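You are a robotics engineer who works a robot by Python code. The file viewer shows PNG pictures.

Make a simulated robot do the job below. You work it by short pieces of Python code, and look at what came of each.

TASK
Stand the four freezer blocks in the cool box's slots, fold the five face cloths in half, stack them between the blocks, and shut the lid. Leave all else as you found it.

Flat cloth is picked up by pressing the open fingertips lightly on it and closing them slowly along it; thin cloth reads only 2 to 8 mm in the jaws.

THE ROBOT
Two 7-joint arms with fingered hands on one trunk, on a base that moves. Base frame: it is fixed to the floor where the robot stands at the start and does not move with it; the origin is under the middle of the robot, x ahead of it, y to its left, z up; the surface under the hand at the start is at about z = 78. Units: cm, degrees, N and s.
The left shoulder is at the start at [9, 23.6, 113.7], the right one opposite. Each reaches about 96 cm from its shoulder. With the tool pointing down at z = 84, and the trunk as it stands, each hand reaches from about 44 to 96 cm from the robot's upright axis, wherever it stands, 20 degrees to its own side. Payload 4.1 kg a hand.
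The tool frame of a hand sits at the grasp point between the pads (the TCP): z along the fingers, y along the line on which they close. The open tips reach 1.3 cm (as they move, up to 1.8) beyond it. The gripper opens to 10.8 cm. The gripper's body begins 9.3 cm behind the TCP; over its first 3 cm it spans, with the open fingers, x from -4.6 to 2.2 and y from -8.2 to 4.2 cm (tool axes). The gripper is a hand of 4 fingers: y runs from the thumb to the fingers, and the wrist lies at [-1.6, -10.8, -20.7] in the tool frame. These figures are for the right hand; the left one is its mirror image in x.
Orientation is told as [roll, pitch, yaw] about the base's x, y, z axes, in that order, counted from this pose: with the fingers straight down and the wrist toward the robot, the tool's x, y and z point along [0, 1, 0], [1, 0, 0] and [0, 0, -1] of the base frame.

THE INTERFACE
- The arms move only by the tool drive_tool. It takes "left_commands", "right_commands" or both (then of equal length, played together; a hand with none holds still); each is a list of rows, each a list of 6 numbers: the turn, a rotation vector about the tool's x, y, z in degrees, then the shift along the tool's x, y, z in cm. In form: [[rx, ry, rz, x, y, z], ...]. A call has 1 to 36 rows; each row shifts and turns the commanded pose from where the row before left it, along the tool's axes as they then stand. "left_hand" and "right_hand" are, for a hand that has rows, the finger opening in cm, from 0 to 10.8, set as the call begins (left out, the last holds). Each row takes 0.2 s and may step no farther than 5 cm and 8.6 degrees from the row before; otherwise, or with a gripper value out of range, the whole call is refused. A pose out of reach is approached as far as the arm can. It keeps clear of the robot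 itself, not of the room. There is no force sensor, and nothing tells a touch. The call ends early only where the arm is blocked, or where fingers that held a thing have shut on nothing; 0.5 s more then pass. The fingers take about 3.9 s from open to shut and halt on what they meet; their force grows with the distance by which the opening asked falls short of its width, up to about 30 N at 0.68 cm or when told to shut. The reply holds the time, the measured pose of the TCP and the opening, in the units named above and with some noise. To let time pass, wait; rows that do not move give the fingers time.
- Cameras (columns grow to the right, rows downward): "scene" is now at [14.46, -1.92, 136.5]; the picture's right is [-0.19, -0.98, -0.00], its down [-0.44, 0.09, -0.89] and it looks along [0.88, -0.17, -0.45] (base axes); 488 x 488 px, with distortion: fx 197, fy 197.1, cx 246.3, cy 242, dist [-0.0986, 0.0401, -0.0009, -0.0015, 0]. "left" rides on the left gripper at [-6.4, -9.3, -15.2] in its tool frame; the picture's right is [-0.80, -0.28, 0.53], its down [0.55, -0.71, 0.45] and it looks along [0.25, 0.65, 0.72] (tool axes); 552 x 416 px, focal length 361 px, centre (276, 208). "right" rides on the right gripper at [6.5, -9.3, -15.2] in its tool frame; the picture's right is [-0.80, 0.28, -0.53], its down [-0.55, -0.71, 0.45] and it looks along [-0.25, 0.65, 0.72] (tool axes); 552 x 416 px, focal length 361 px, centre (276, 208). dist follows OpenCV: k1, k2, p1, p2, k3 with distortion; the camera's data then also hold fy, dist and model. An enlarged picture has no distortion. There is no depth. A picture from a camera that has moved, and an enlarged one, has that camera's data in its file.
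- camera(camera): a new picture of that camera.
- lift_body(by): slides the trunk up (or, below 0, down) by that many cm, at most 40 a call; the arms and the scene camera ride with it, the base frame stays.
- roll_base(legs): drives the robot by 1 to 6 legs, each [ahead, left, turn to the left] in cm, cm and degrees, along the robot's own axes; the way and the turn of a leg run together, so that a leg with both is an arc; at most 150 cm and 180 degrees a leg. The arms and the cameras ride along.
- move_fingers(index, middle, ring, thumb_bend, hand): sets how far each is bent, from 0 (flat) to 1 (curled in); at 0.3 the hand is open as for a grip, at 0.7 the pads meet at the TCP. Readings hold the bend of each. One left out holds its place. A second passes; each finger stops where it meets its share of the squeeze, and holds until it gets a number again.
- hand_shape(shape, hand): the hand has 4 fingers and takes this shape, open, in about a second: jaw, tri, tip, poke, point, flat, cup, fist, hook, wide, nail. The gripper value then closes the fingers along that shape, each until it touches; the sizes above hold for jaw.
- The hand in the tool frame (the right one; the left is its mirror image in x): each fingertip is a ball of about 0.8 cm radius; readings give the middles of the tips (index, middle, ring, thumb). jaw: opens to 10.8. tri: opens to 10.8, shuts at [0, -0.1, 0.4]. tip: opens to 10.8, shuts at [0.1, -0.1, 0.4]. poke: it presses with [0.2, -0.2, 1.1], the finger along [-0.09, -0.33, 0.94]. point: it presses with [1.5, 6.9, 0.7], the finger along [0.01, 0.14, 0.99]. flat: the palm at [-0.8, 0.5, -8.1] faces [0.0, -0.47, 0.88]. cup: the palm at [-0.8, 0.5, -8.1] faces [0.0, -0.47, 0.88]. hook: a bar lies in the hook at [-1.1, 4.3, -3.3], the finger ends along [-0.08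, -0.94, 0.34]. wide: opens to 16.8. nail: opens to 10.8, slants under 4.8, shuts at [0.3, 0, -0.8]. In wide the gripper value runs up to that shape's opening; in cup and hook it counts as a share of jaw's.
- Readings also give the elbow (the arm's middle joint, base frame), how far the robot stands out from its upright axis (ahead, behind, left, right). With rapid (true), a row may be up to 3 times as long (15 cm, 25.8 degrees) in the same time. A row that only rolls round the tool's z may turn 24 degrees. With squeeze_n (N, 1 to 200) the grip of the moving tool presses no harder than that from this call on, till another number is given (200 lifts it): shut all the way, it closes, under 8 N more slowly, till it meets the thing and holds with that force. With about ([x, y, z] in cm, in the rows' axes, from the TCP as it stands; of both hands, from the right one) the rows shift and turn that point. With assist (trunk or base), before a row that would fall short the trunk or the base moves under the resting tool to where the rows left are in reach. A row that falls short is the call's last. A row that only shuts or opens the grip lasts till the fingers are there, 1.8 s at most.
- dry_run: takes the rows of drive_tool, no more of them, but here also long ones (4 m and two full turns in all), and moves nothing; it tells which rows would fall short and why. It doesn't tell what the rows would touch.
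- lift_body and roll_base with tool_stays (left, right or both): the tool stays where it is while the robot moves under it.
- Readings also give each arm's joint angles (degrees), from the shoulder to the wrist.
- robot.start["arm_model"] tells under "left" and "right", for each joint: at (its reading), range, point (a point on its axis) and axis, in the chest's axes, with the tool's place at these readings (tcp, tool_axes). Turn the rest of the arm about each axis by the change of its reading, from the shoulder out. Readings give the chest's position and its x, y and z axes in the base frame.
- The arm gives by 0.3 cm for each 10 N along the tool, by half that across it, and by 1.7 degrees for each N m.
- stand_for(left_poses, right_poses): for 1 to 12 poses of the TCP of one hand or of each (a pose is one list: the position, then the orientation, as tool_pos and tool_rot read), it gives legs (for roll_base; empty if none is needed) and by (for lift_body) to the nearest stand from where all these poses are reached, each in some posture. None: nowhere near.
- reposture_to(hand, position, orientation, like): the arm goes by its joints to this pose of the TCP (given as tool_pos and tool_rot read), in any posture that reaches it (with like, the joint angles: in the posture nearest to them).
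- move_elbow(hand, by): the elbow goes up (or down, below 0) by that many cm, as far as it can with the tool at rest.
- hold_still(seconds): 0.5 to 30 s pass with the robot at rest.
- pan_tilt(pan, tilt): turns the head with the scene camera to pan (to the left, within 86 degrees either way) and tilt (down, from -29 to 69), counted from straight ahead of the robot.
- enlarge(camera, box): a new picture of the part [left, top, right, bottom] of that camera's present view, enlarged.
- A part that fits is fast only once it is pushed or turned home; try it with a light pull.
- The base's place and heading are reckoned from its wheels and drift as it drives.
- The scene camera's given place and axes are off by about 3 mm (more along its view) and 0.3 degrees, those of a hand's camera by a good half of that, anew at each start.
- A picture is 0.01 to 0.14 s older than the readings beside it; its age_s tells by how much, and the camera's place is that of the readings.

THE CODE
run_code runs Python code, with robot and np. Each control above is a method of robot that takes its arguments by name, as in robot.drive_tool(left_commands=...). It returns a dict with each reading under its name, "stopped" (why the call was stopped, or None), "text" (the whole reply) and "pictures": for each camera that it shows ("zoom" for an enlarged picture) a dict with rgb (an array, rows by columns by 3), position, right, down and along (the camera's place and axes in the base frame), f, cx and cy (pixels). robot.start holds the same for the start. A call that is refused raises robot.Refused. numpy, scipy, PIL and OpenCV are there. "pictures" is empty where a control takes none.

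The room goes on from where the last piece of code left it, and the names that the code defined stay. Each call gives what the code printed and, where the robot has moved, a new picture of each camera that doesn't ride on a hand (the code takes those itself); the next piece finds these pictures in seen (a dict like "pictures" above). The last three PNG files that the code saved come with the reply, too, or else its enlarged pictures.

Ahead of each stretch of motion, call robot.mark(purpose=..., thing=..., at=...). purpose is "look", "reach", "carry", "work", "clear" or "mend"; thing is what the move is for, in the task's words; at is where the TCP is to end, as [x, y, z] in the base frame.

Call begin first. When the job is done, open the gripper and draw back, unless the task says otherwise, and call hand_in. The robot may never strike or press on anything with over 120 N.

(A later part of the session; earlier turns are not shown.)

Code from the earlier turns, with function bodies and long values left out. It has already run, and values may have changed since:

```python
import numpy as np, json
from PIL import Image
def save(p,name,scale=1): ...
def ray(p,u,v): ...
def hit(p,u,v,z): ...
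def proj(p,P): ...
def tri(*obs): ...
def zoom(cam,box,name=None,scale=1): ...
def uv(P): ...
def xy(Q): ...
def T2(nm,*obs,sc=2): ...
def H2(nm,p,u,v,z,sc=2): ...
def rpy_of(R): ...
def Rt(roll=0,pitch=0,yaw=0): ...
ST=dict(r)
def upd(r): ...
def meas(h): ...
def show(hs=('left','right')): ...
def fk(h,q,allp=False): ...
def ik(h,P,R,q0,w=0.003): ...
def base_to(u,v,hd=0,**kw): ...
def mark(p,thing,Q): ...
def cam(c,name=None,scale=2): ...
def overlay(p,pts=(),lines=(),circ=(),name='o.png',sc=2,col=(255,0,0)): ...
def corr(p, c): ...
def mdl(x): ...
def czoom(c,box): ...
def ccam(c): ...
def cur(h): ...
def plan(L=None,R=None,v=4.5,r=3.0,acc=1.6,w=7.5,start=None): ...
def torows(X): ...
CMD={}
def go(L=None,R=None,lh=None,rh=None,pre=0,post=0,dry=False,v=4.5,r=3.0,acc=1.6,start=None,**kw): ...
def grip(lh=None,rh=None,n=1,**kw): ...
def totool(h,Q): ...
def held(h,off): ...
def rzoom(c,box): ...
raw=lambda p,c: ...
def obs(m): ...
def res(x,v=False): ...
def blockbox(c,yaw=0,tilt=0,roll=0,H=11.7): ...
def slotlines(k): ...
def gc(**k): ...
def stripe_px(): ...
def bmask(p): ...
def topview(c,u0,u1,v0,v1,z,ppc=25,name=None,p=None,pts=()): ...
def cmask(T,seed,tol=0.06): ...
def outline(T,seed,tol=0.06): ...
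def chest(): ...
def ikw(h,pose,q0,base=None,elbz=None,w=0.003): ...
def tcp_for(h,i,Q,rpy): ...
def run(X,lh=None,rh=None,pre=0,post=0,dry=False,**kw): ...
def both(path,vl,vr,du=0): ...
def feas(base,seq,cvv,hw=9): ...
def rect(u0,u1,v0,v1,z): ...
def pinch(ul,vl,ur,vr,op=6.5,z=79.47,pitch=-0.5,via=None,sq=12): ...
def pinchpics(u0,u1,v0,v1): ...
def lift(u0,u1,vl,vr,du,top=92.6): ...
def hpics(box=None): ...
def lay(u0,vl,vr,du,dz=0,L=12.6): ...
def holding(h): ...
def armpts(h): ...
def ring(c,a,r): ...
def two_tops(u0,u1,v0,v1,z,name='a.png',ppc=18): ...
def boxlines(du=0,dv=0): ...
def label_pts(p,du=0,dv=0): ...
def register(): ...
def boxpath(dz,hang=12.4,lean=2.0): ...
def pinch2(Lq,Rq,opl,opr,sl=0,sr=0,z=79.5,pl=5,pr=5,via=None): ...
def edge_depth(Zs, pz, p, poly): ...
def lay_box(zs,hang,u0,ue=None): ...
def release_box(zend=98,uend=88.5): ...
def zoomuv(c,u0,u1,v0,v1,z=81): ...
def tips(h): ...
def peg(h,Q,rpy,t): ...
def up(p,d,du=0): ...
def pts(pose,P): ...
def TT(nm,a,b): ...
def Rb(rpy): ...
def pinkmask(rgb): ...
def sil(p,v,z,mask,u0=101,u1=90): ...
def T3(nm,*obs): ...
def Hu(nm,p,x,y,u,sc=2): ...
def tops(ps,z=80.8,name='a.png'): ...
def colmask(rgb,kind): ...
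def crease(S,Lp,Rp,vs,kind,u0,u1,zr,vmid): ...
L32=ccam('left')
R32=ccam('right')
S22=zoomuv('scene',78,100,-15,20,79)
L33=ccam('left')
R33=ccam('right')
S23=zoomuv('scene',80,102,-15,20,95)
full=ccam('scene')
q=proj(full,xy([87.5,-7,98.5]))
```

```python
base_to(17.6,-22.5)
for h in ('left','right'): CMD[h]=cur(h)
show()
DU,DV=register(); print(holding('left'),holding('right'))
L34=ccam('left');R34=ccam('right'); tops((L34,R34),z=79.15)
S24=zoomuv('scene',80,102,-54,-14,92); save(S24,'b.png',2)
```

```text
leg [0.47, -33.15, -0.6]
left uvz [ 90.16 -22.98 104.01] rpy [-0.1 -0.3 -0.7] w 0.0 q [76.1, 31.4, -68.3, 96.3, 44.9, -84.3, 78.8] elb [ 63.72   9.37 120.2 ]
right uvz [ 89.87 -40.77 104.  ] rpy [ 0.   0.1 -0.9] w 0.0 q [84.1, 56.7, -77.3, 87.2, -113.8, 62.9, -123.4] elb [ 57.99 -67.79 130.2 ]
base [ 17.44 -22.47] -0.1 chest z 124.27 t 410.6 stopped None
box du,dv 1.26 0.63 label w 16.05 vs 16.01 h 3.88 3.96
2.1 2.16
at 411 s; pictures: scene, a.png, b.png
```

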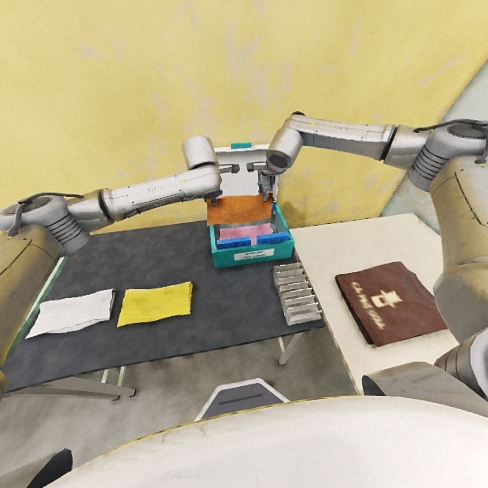

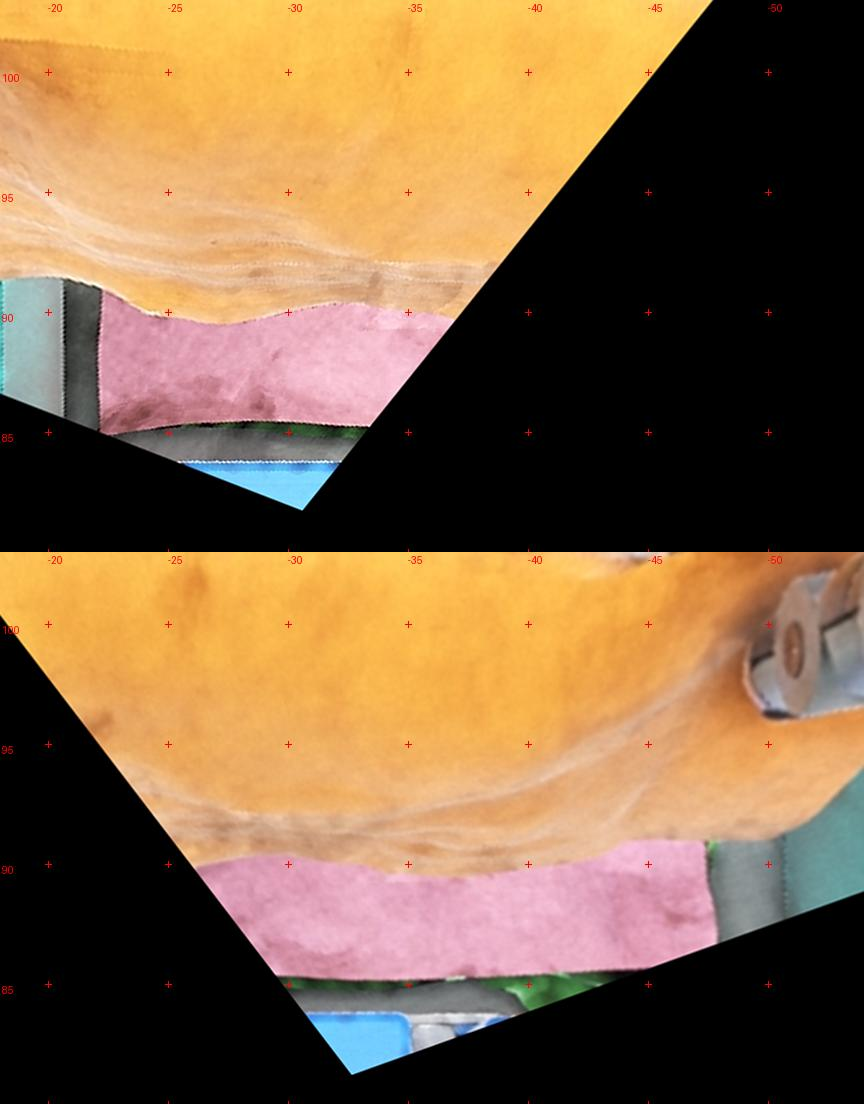

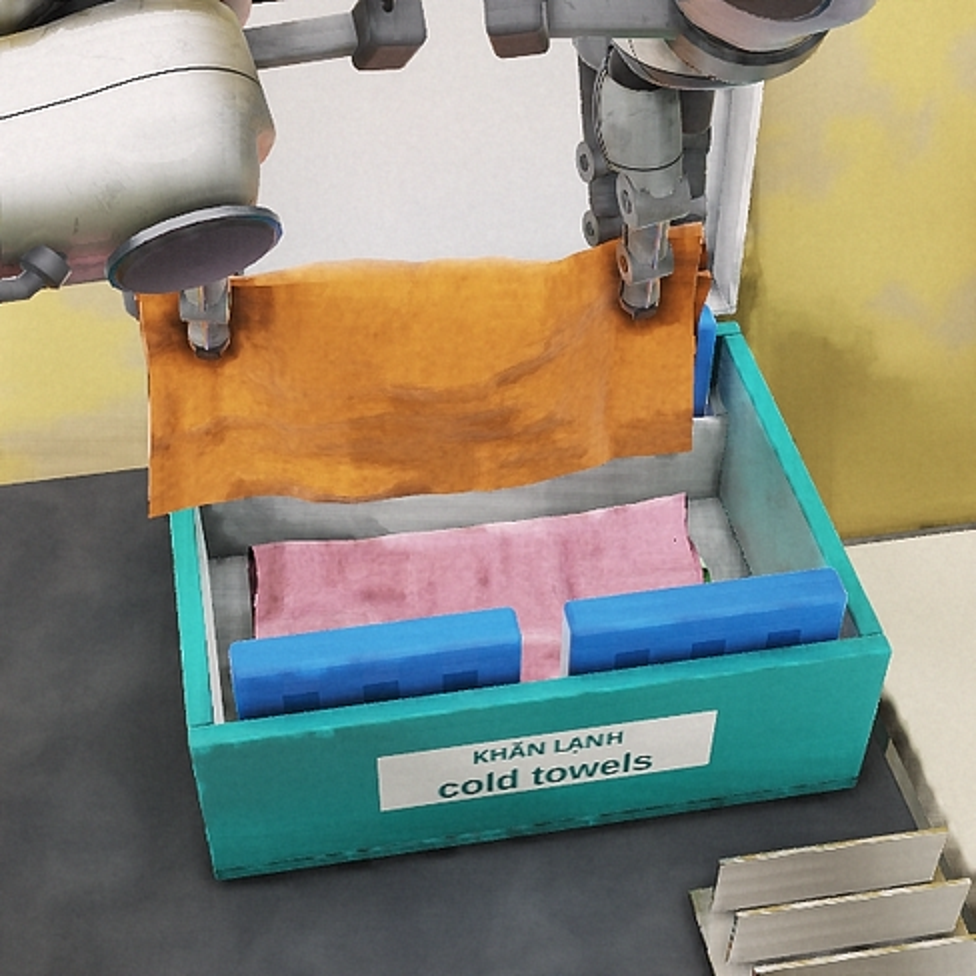

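```python
vl,vr=-26.7,-44.5
gc(**both([(89.0,99.5,0),(88.0,94.0,0),(87.3,90.6,0),(87.3,89.5,0),(88.7,87.9,0),(91.0,86.2,-1),(93.1,85.0,-3),(94.5,84.15,-4)],vl,vr),v=[2.2,2.0,1.3,0.8,1.0,1.1,1.0,0.8],r=[2,2,1,0.6,1,1,1],acc=0.5)
print(cur('left'),cur('right'),holding('left'),holding('right'))
L35=ccam('left');R35=ccam('right'); Image.fromarray(np.hstack([L35['rgb'],R35['rgb']])).resize((1656,624),Image.LANCZOS).save('a.png')
S25=zoomuv('scene',80,102,-54,-20,84); save(S25,'c.png',2)
```

```text
["left joints allow a turn about the tool's z of: [50.0, -30.0]", "right joints allow a turn about the tool's z of: [100.0, -10.0]"]
[ 94.51 -26.7   84.19   0.1   -4.1   -0.1 ] [ 94.52 -44.52  84.17  -0.1   -4.1    0.  ] 1.9649999999999999 2.18
at 416 s; pictures: scene, a.png, c.png
```

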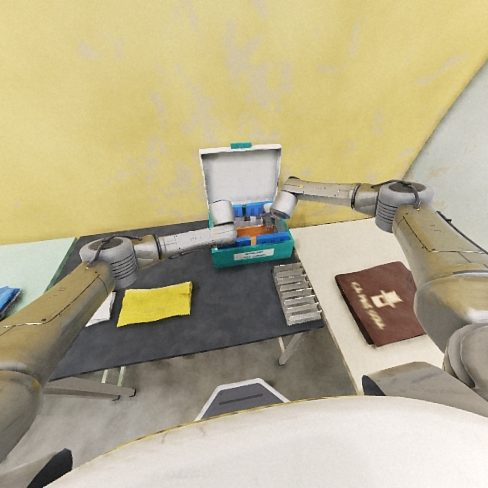

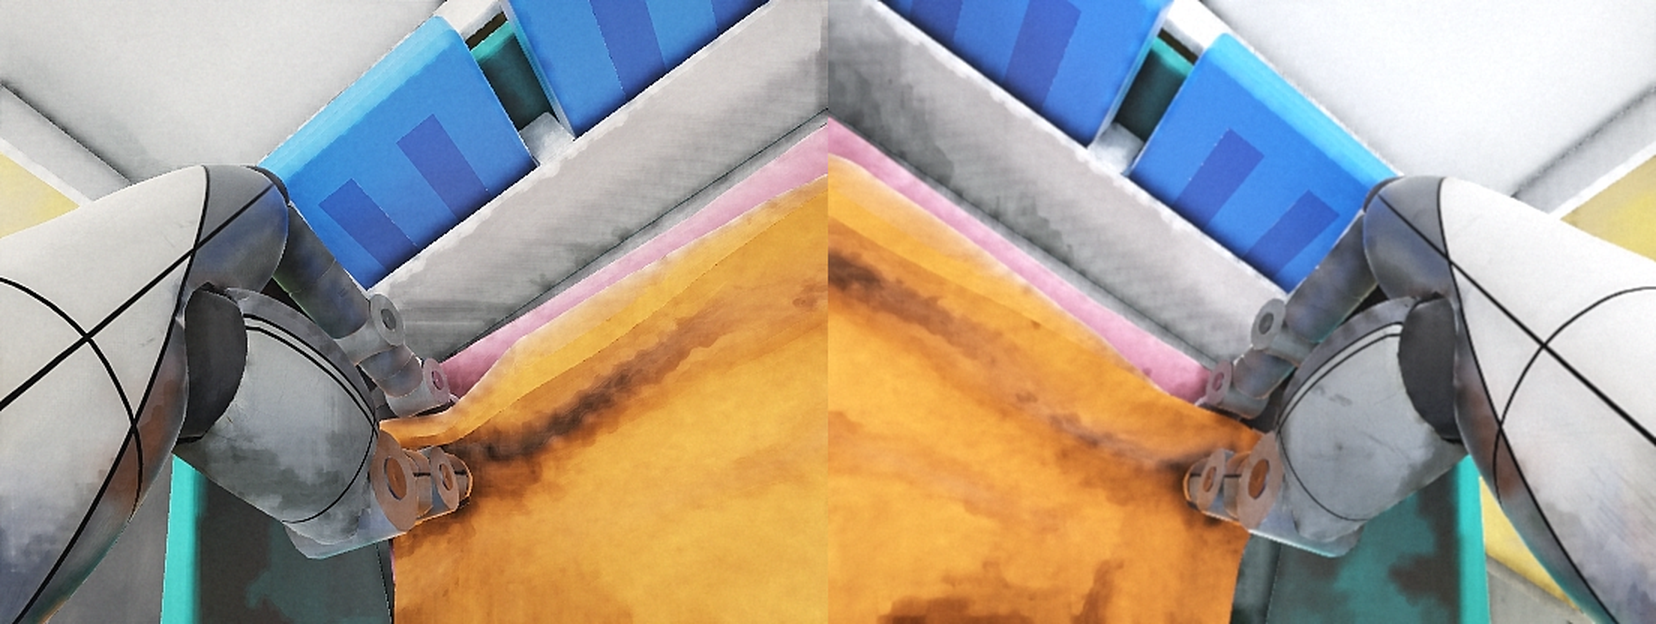

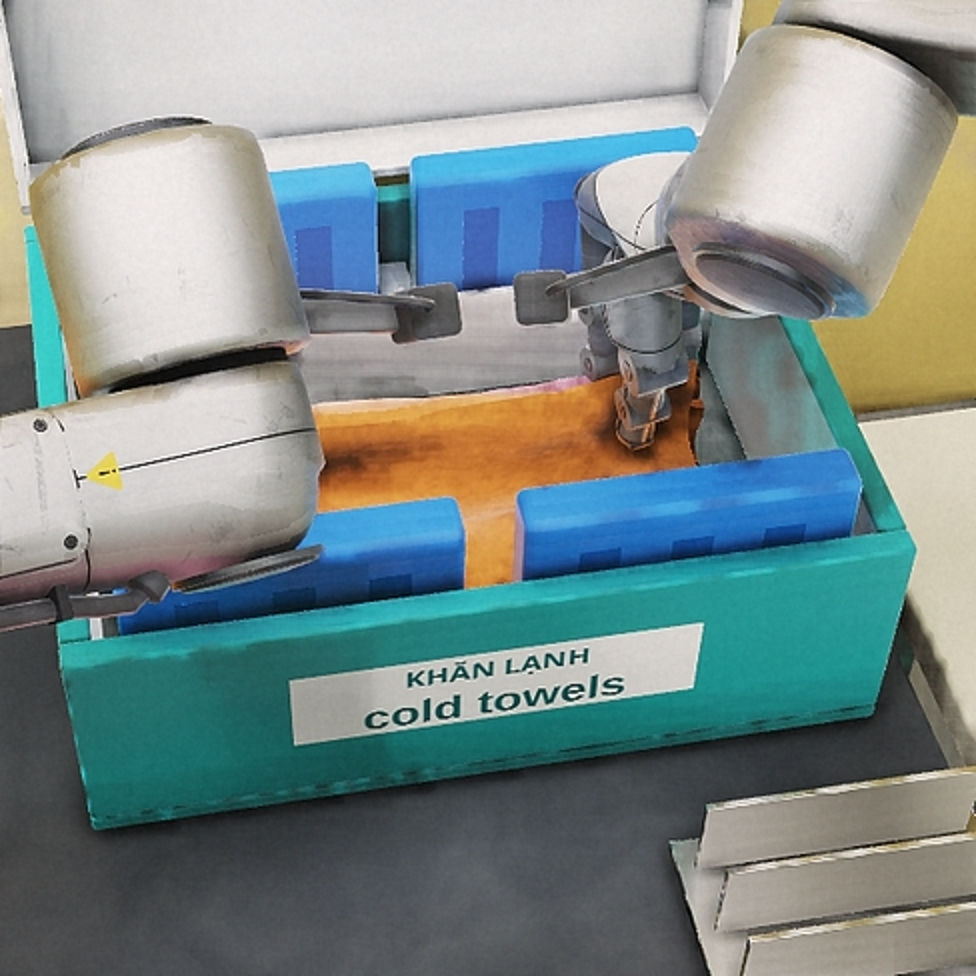

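```python
mark('clear','orange face cloth',[89,-35.6,98])
X={h:np.array([CMD[h]+np.r_[0.3*t,0,0,0,0,0] for t in np.linspace(0,1,4)]) for h in ('left','right')}
run(X,lh=3.0,rh=3.0,post=4)
print(ST['left_width'],ST['right_width'])
gc(**both([(95.5,86.2,-6),(95.5,89,-6),(94.5,92,-3),(89.5,97.5,0)],vl,vr),v=[1.0,1.5,2.5,3],r=1.5)
L36=ccam('left');R36=ccam('right'); tops((L36,R36),z=81.5)
S26=zoomuv('scene',80,102,-54,-20,84); save(S26,'c.png',2)
crease(S26,L36,R36,(-24,-27,-31,-36,-41,-44.5,-46.5),'orange',101,90,(81,87),-34)
```

```text
["left joints allow a turn about the tool's z of: [50.0, -30.0]", "right joints allow a turn about the tool's z of: [100.0, -10.0]"]
3.15 2.81
["left joints allow a turn about the tool's z of: [120.0, -30.0]", "right joints allow a turn about the tool's z of: [140.0, -20.0]"]
-24 z 81.0 u 98.9 99.95
-27 z 84.8 u 97.15 97.15
-31 z 84.6 u 96.55 96.6
-36 z 82.8 u 97.0 96.95
-41 z 83.6 u 96.4 96.35
-44.5 z 85.2 u 95.9 95.9
-46.5 z 85.2 u 96.35 96.35
at 420 s; pictures: scene, a.png, c.png
```

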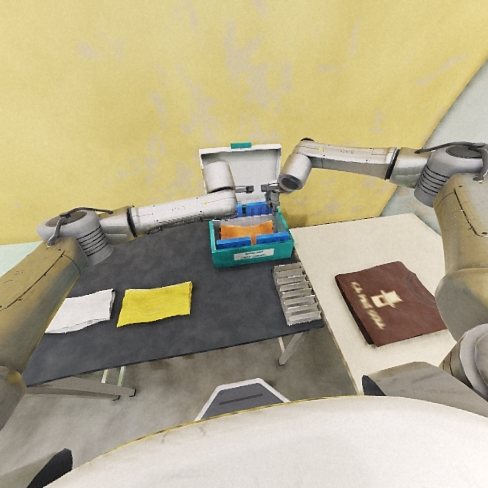

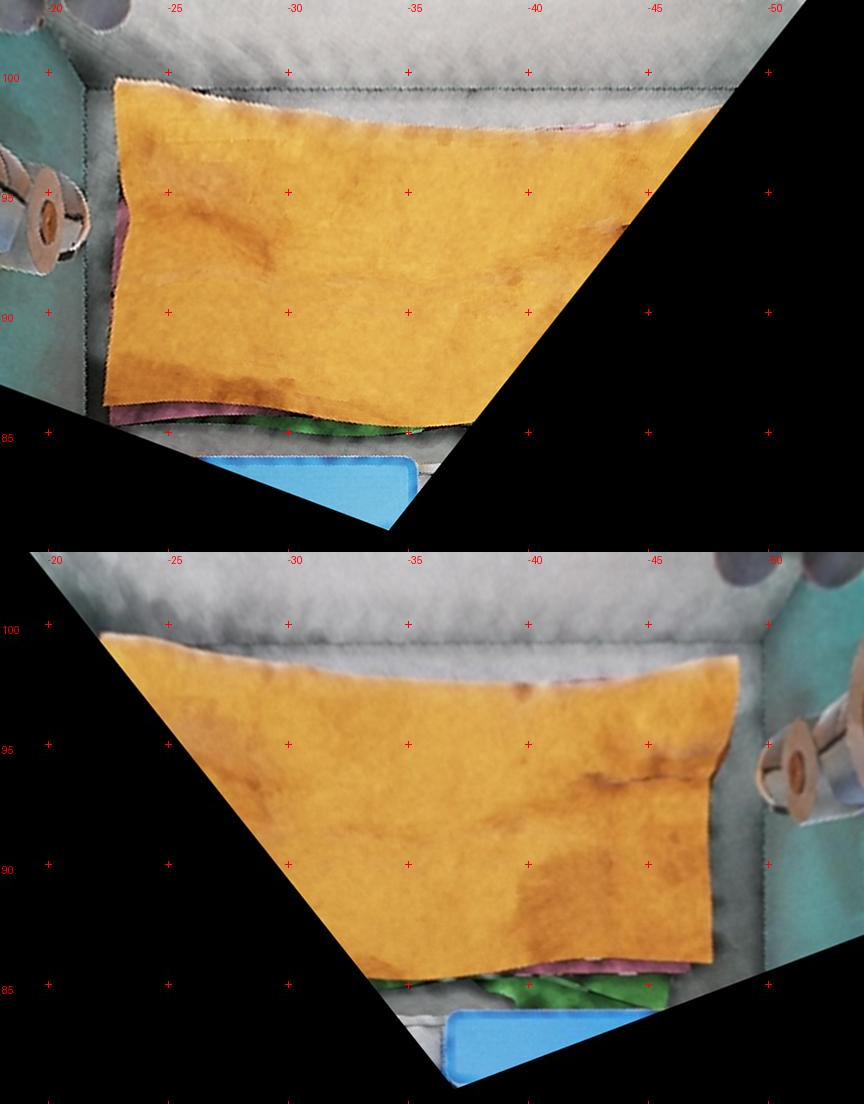

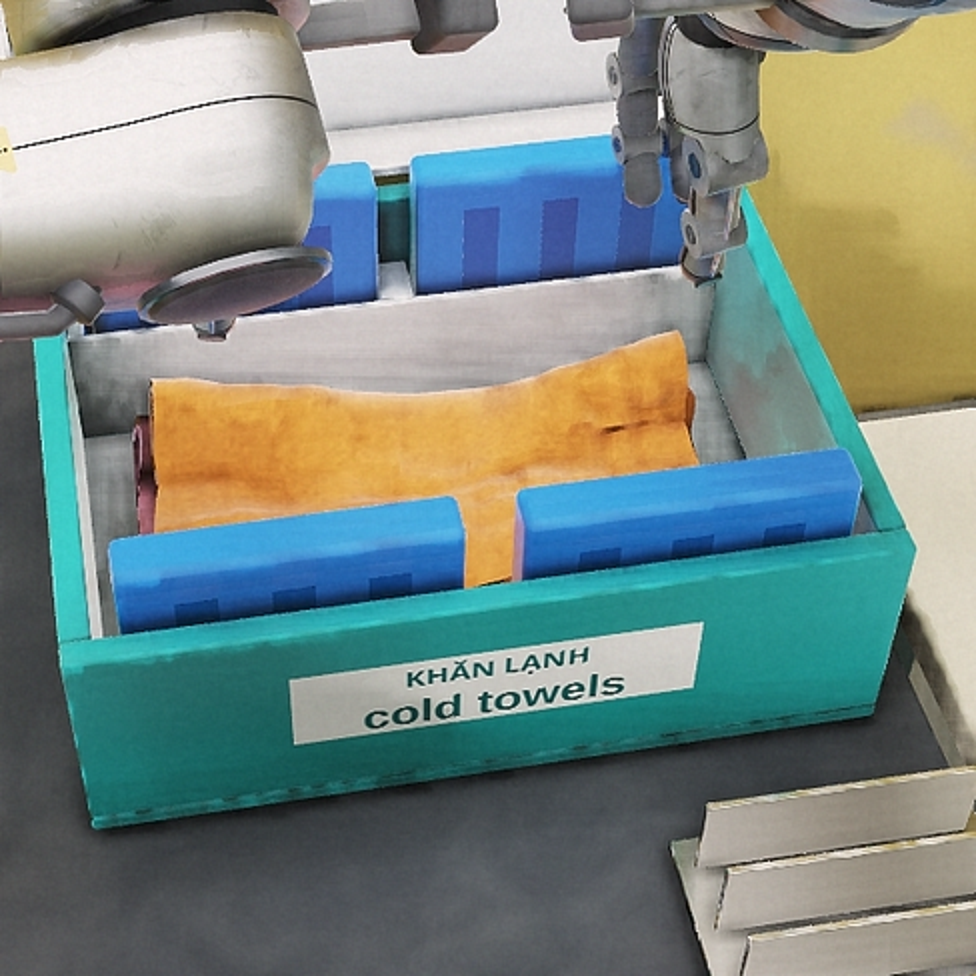

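```python
save(zoomuv('right',83,99,-50,-41,81.5),'a.png',2); save(zoomuv('left',83,99,-30,-21,81.5),'b.png',2)
full=ccam('scene'); q=proj(full,xy([94,-24,83])); a=czoom('scene',[q[0]-10,q[1]-10,q[0]+10,q[1]+10])
q=proj(full,xy([94,-47,83])); b=czoom('scene',[q[0]-10,q[1]-10,q[0]+10,q[1]+10])
Image.fromarray(np.hstack([a['rgb'],b['rgb']])).resize((1464,732),Image.LANCZOS).save('c.png')
```

```text
at 420 s; pictures: a.png, b.png, c.png
```

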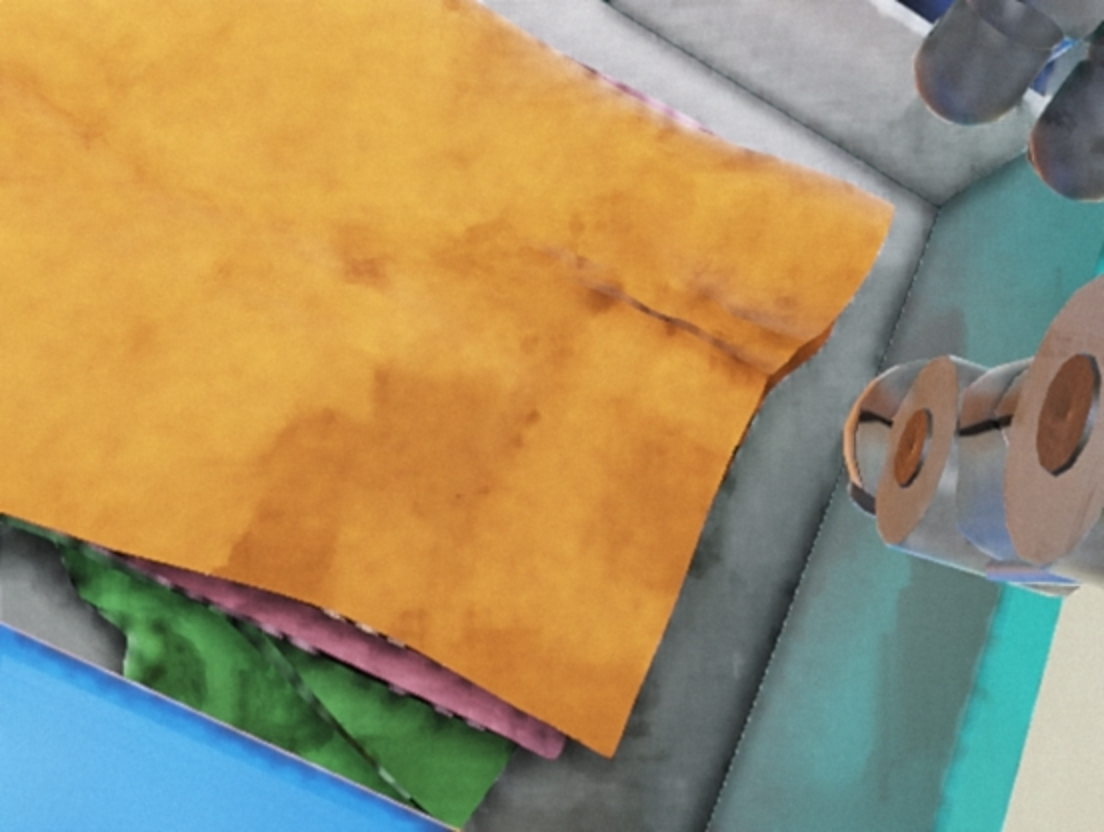

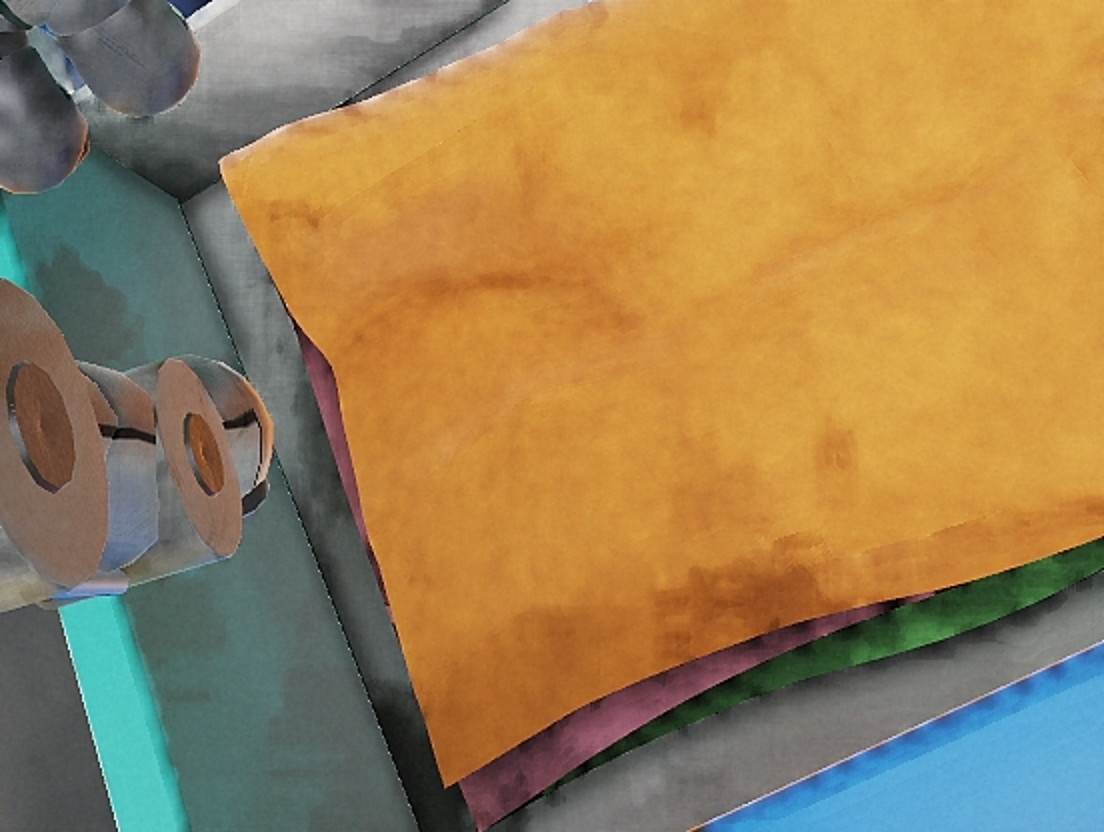

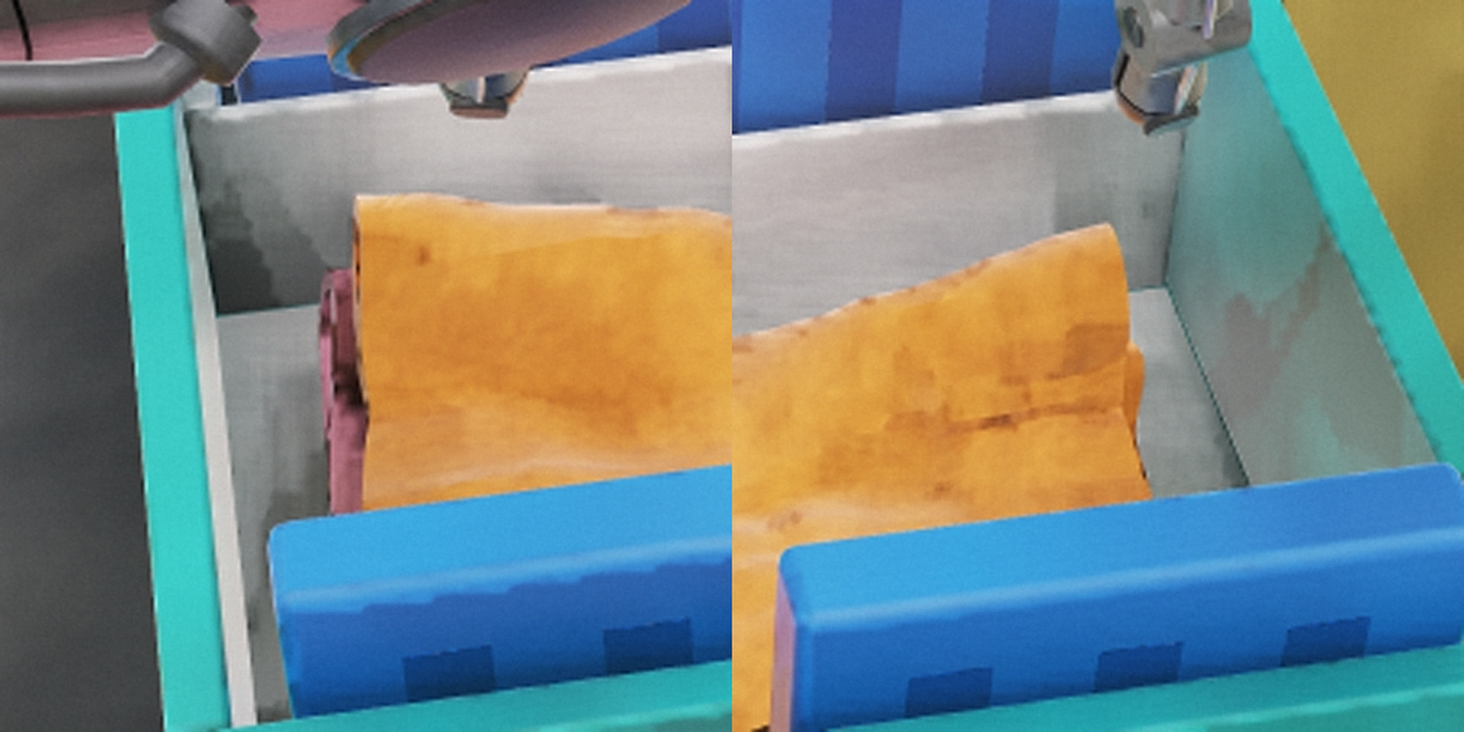

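```python
mark('reach','yellow face cloth',[72,2.4,79.5])
base_to(11.5,11.5)
for h in ('left','right'): CMD[h]=cur(h)
show()
S27=zoomuv('scene',58,78,-14,19,79); save(S27,'b.png',2)
topview('scene',57,80,-15,20,78.6,ppc=24,name='a.png',p=S27)
```

```text
leg [-5.97, 33.95, 0.1]
left uvz [83.87  6.71 97.52] rpy [ 0.  -0.1 -0.4] w 3.13 q [72.8, 25.0, -72.2, 91.3, 39.1, -81.8, 82.3] elb [ 58.17  39.53 116.4 ]
right uvz [ 83.79 -11.14  97.5 ] rpy [ 0.  -0.1 -0.3] w 2.81 q [77.9, 58.9, -79.1, 87.5, -117.5, 55.6, -124.2] elb [ 50.81 -36.41 127.2 ]
base [11.78 11.42] -0.4 chest z 124.24 t 423.3 stopped None
at 423 s; pictures: scene, b.png, a.png
```

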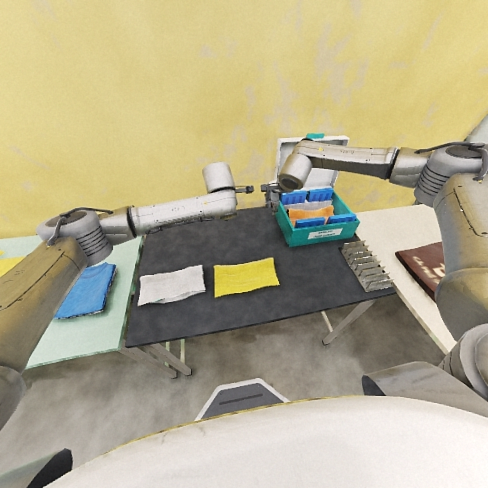

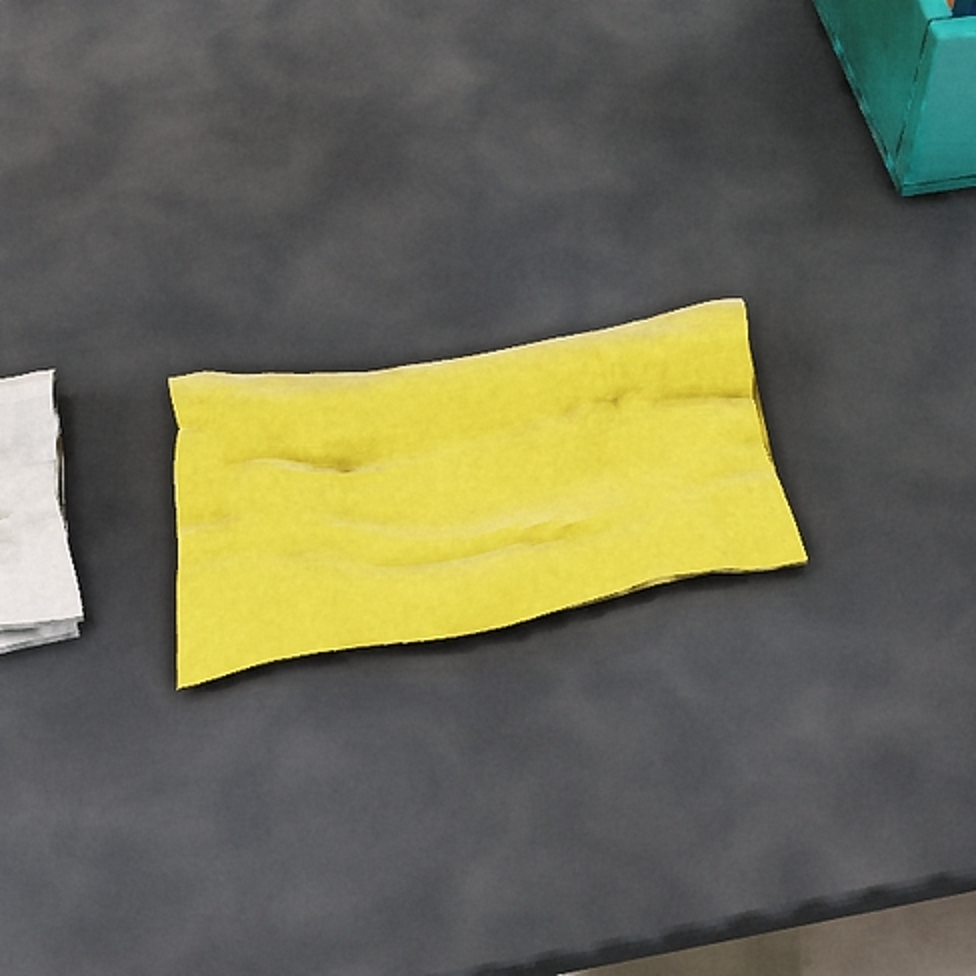

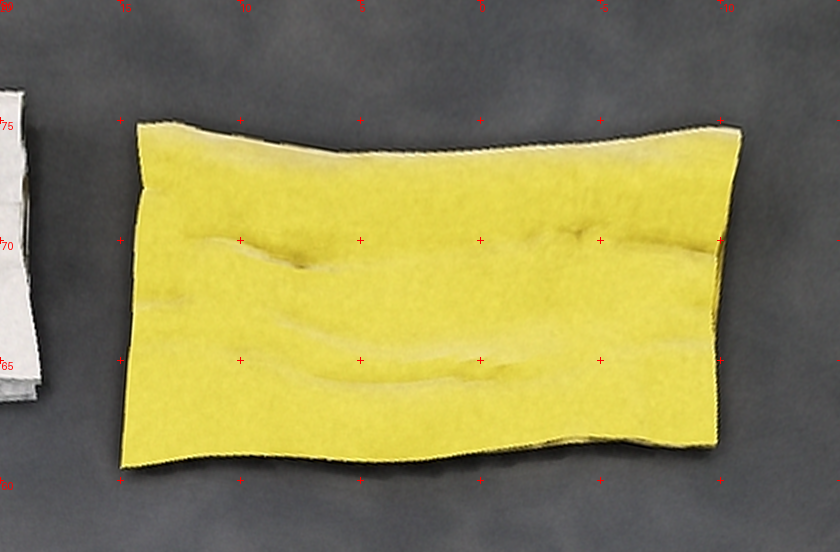

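```python
pinch2((71.65,11.05),(72.05,-6.75),6.5,5.2,pl=3.3,pr=3.9,via=dict(L=[[73.5,10.4,88,0,3,0]],R=[[73.8,-7.4,88,0,3,0]]))
L37=ccam('left');R37=ccam('right'); Image.fromarray(np.hstack([L37['rgb'],R37['rgb']])).resize((1656,624),Image.LANCZOS).save('a.png')
S28=zoomuv('scene',58,78,-14,19,79); save(S28,'b.png',2)
```

```text
["left joints allow a turn about the tool's z of: [70.0, -40.0]", "right joints allow a turn about the tool's z of: [340.0, -30.0]"]
left [71.6  11.1  79.58  0.    3.2   0.1 ] 6.32
right [72.06 -6.73 79.55  0.    3.7   0.2 ] 5.12
["left joints allow a turn about the tool's z of: [70.0, -40.0]", "right joints allow a turn about the tool's z of: [340.0, -30.0]"]
left [71.51 11.09 79.58 -0.    3.5   0.  ] 0.27 [[-0.63, -0.17, 0.3], [1.02, -0.12, 0.4], [2.68, 0.11, 0.1], [0.1, -2.17, 0.28]] 2.02
right [71.93 -6.69 79.62  0.1   3.9   0.2 ] 0.0 [[0.89, -0.08, 0.25], [-1.04, 0.21, 0.54], [-2.83, -0.03, 0.06], [-0.14, -1.84, 0.32]] 1.9
at 432 s; pictures: scene, a.png, b.png
```

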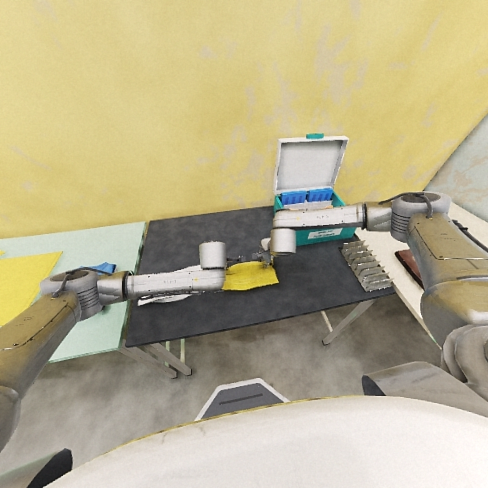

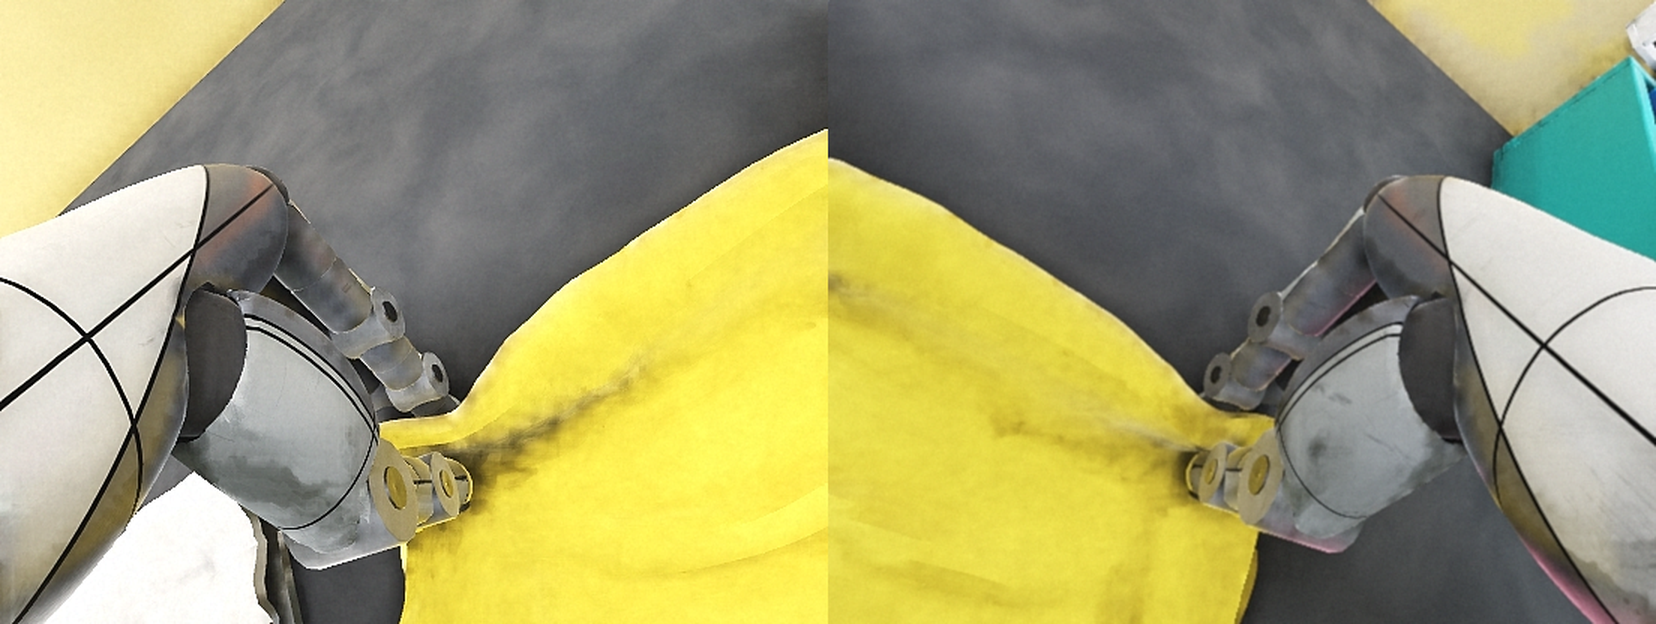

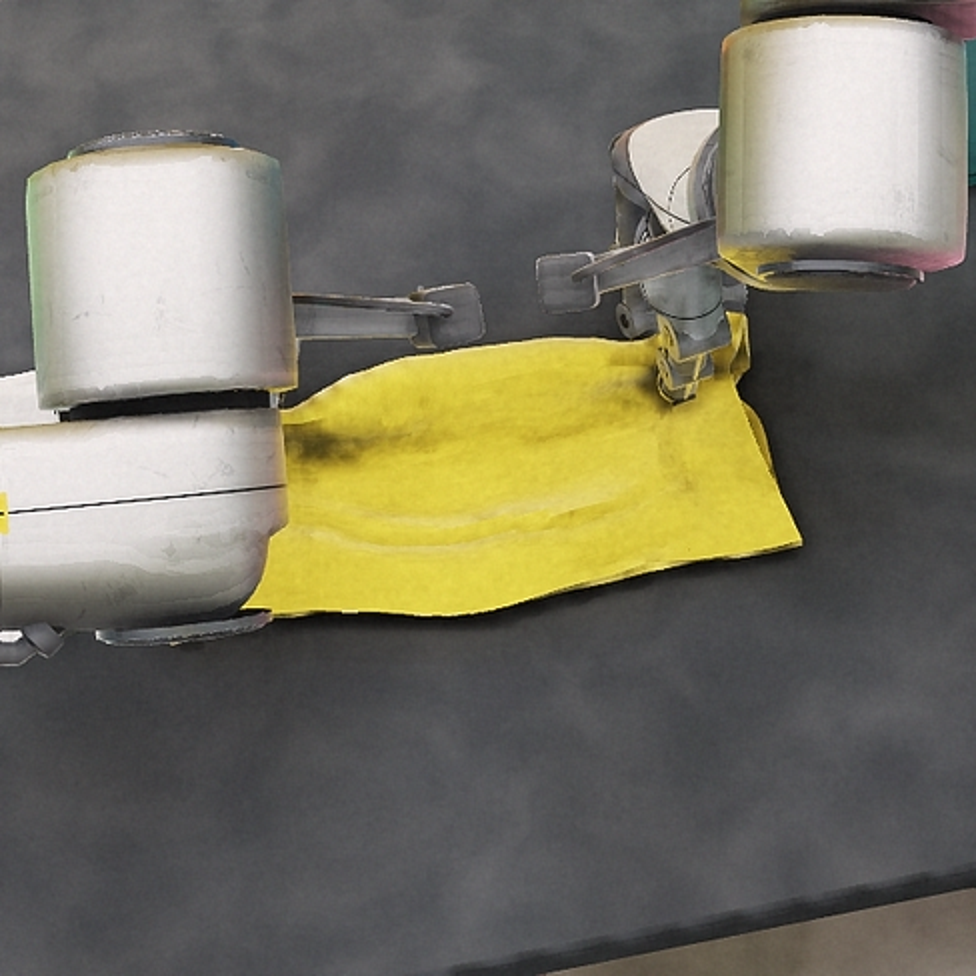

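```python
mark('carry','yellow face cloth',[94.5,-35.6,85.3])
gc(L=[[71.3,11.05,84,0,2,0],[70.8,11.0,90.5,0,0,0],[76,9.5,99,0,0,0],[83.5,7.2,104,0,0,0]],R=[[71.7,-6.75,84,0,2,0],[71.0,-6.8,90.5,0,0,0],[76,-8.3,99,0,0,0],[83.5,-10.6,104,0,0,0]],v=[1.5,2,2.5,2.5],r=3,acc=0.6,post=2)
print(holding('left'),holding('right')); show()
L38=ccam('left');R38=ccam('right'); Image.fromarray(np.hstack([L38['rgb'],R38['rgb']])).resize((1656,624),Image.LANCZOS).save('a.png')
S29=zoomuv('scene',74,96,-19,16,95); save(S29,'b.png',2)
```

```text
["left joints allow a turn about the tool's z of: [120.0, -30.0]", "right joints allow a turn about the tool's z of: [140.0, -20.0]"]
2.065 1.825
left uvz [ 83.46   7.26 104.07] rpy [-0.2  0.   0. ] w 0.27 q [76.7, 27.3, -67.8, 95.0, 44.0, -87.2, 81.1] elb [ 58.79  40.13 119.7 ]
right uvz [ 83.48 -10.49 104.1 ] rpy [-0.2 -0.1  0. ] w 0.0 q [82.1, 60.9, -75.8, 89.1, -112.8, 61.2, -127.3] elb [ 50.28 -36.6  130.  ]
base [11.78 11.42] -0.4 chest z 124.22 t 437.2 stopped None
at 437 s; pictures: scene, a.png, b.png
```

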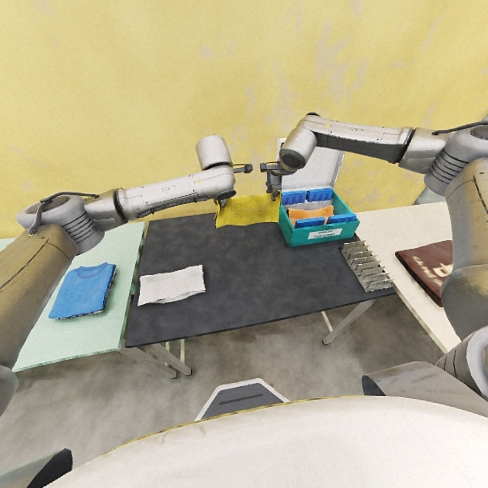

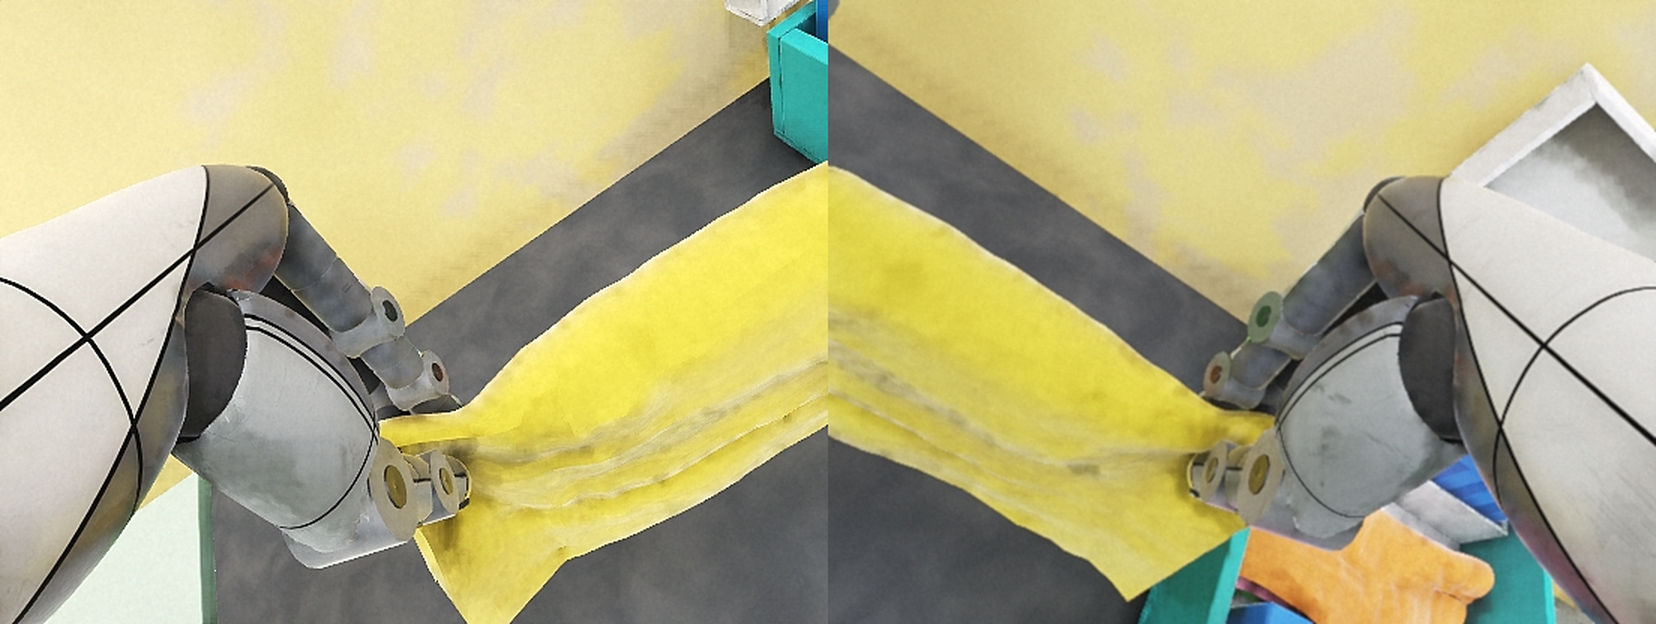

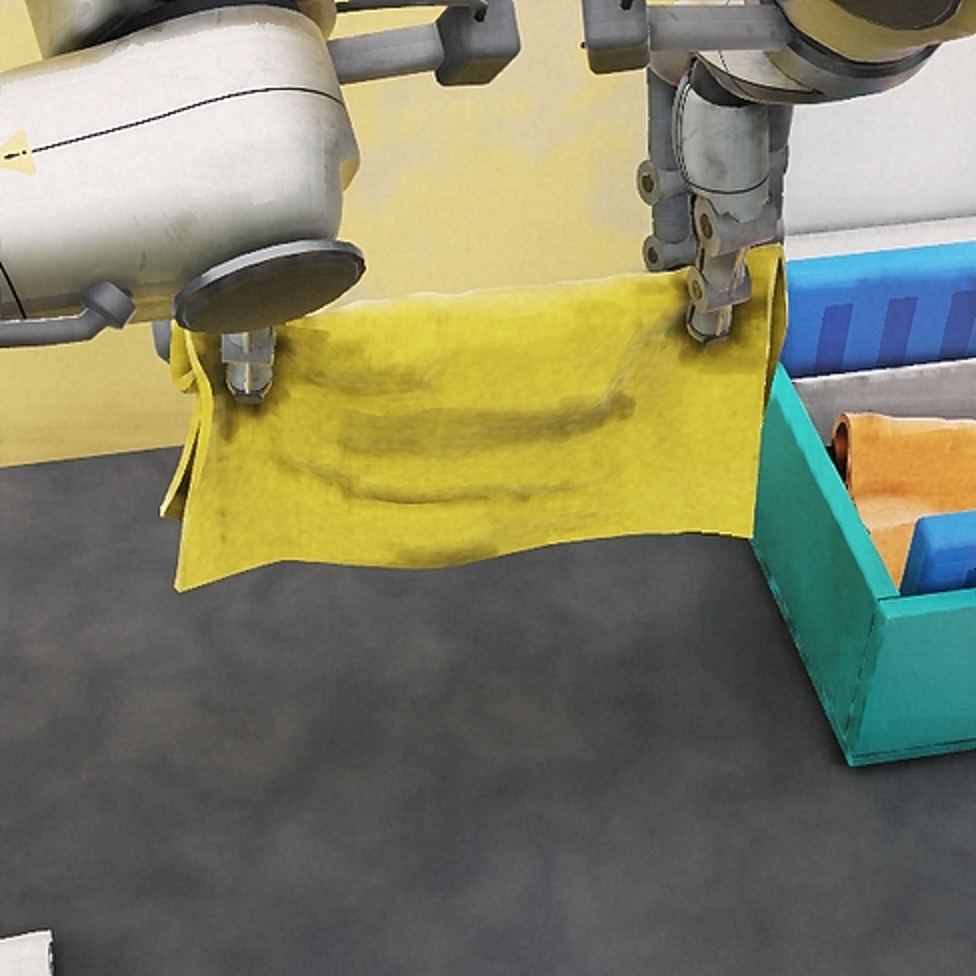

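```python
T3('top L',(L38,484,652,1.5),(S29,180,591,2))
T3('top R',(R38,1128-828,601,1.5),(S29,752,539,2))
T3('mid',(L38,740,480,1.5),(S29,460,566,2))
for u in (79,80,81,82,83): Hu('bot L',S29,162,518,u)
full=ccam('scene'); q=proj(full,xy([81.5,9,99])); SB=czoom('scene',[q[0]-18,q[1]-18,q[0]+18,q[1]+18]); save(SB,'a.png',2)
```

```text
top L [77.73 11.05 96.76] [0.05, 0.05]
top R [ 79.   -12.7   94.51] [0.03, 0.03]
mid [79.7  -0.44 94.36] [0.04, 0.04]
bot L [79.   11.3  99.41]
bot L [80.   11.33 98.56]
bot L [81.   11.35 97.7 ]
bot L [82.   11.38 96.85]
bot L [83.   11.41 96.  ]
at 437 s; pictures: a.png
```

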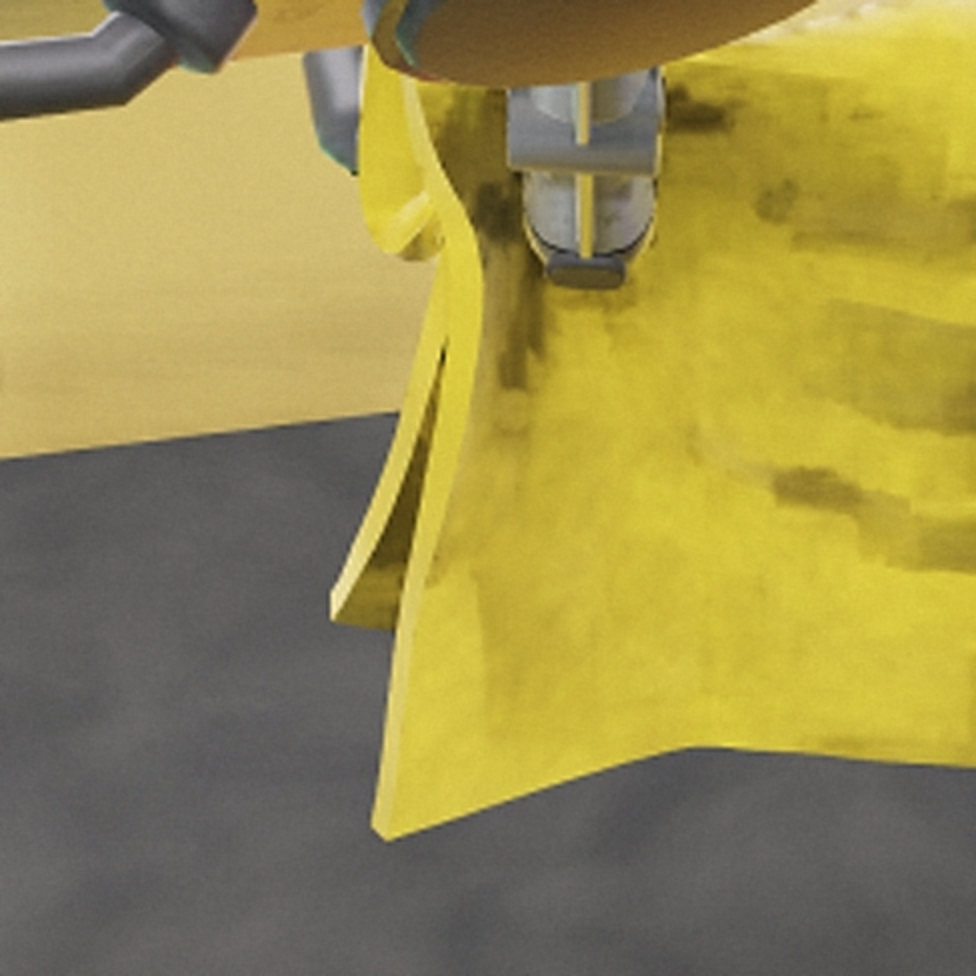

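```python
base_to(17.6,-22.5)
for h in ('left','right'): CMD[h]=cur(h)
show()
DU,DV=register(); print(holding('left'),holding('right'))
L39=ccam('left');R39=ccam('right'); tops((L39,R39),z=81.5)
S30=zoomuv('scene',80,102,-54,-17,92); save(S30,'b.png',2)
```

```text
leg [5.94, -33.9, 0.4]
left uvz [ 89.25 -26.21 104.08] rpy [-0.2  0.   1. ] w 0.27 q [76.7, 27.3, -67.8, 95.0, 44.0, -87.2, 81.0] elb [ 64.01   6.24 119.7 ]
right uvz [ 89.59 -43.98 104.11] rpy [-0.2 -0.1  1. ] w 0.0 q [82.1, 60.9, -75.8, 89.1, -112.8, 61.2, -127.3] elb [ 56.85 -70.67 130.  ]
base [ 17.5  -23.89] 0.4 chest z 124.22 t 440.2 stopped None
box du,dv 1.36 0.83 label w 16.03 vs 16.01 h 3.89 3.96
2.065 1.825
at 440 s; pictures: scene, a.png, b.png
```

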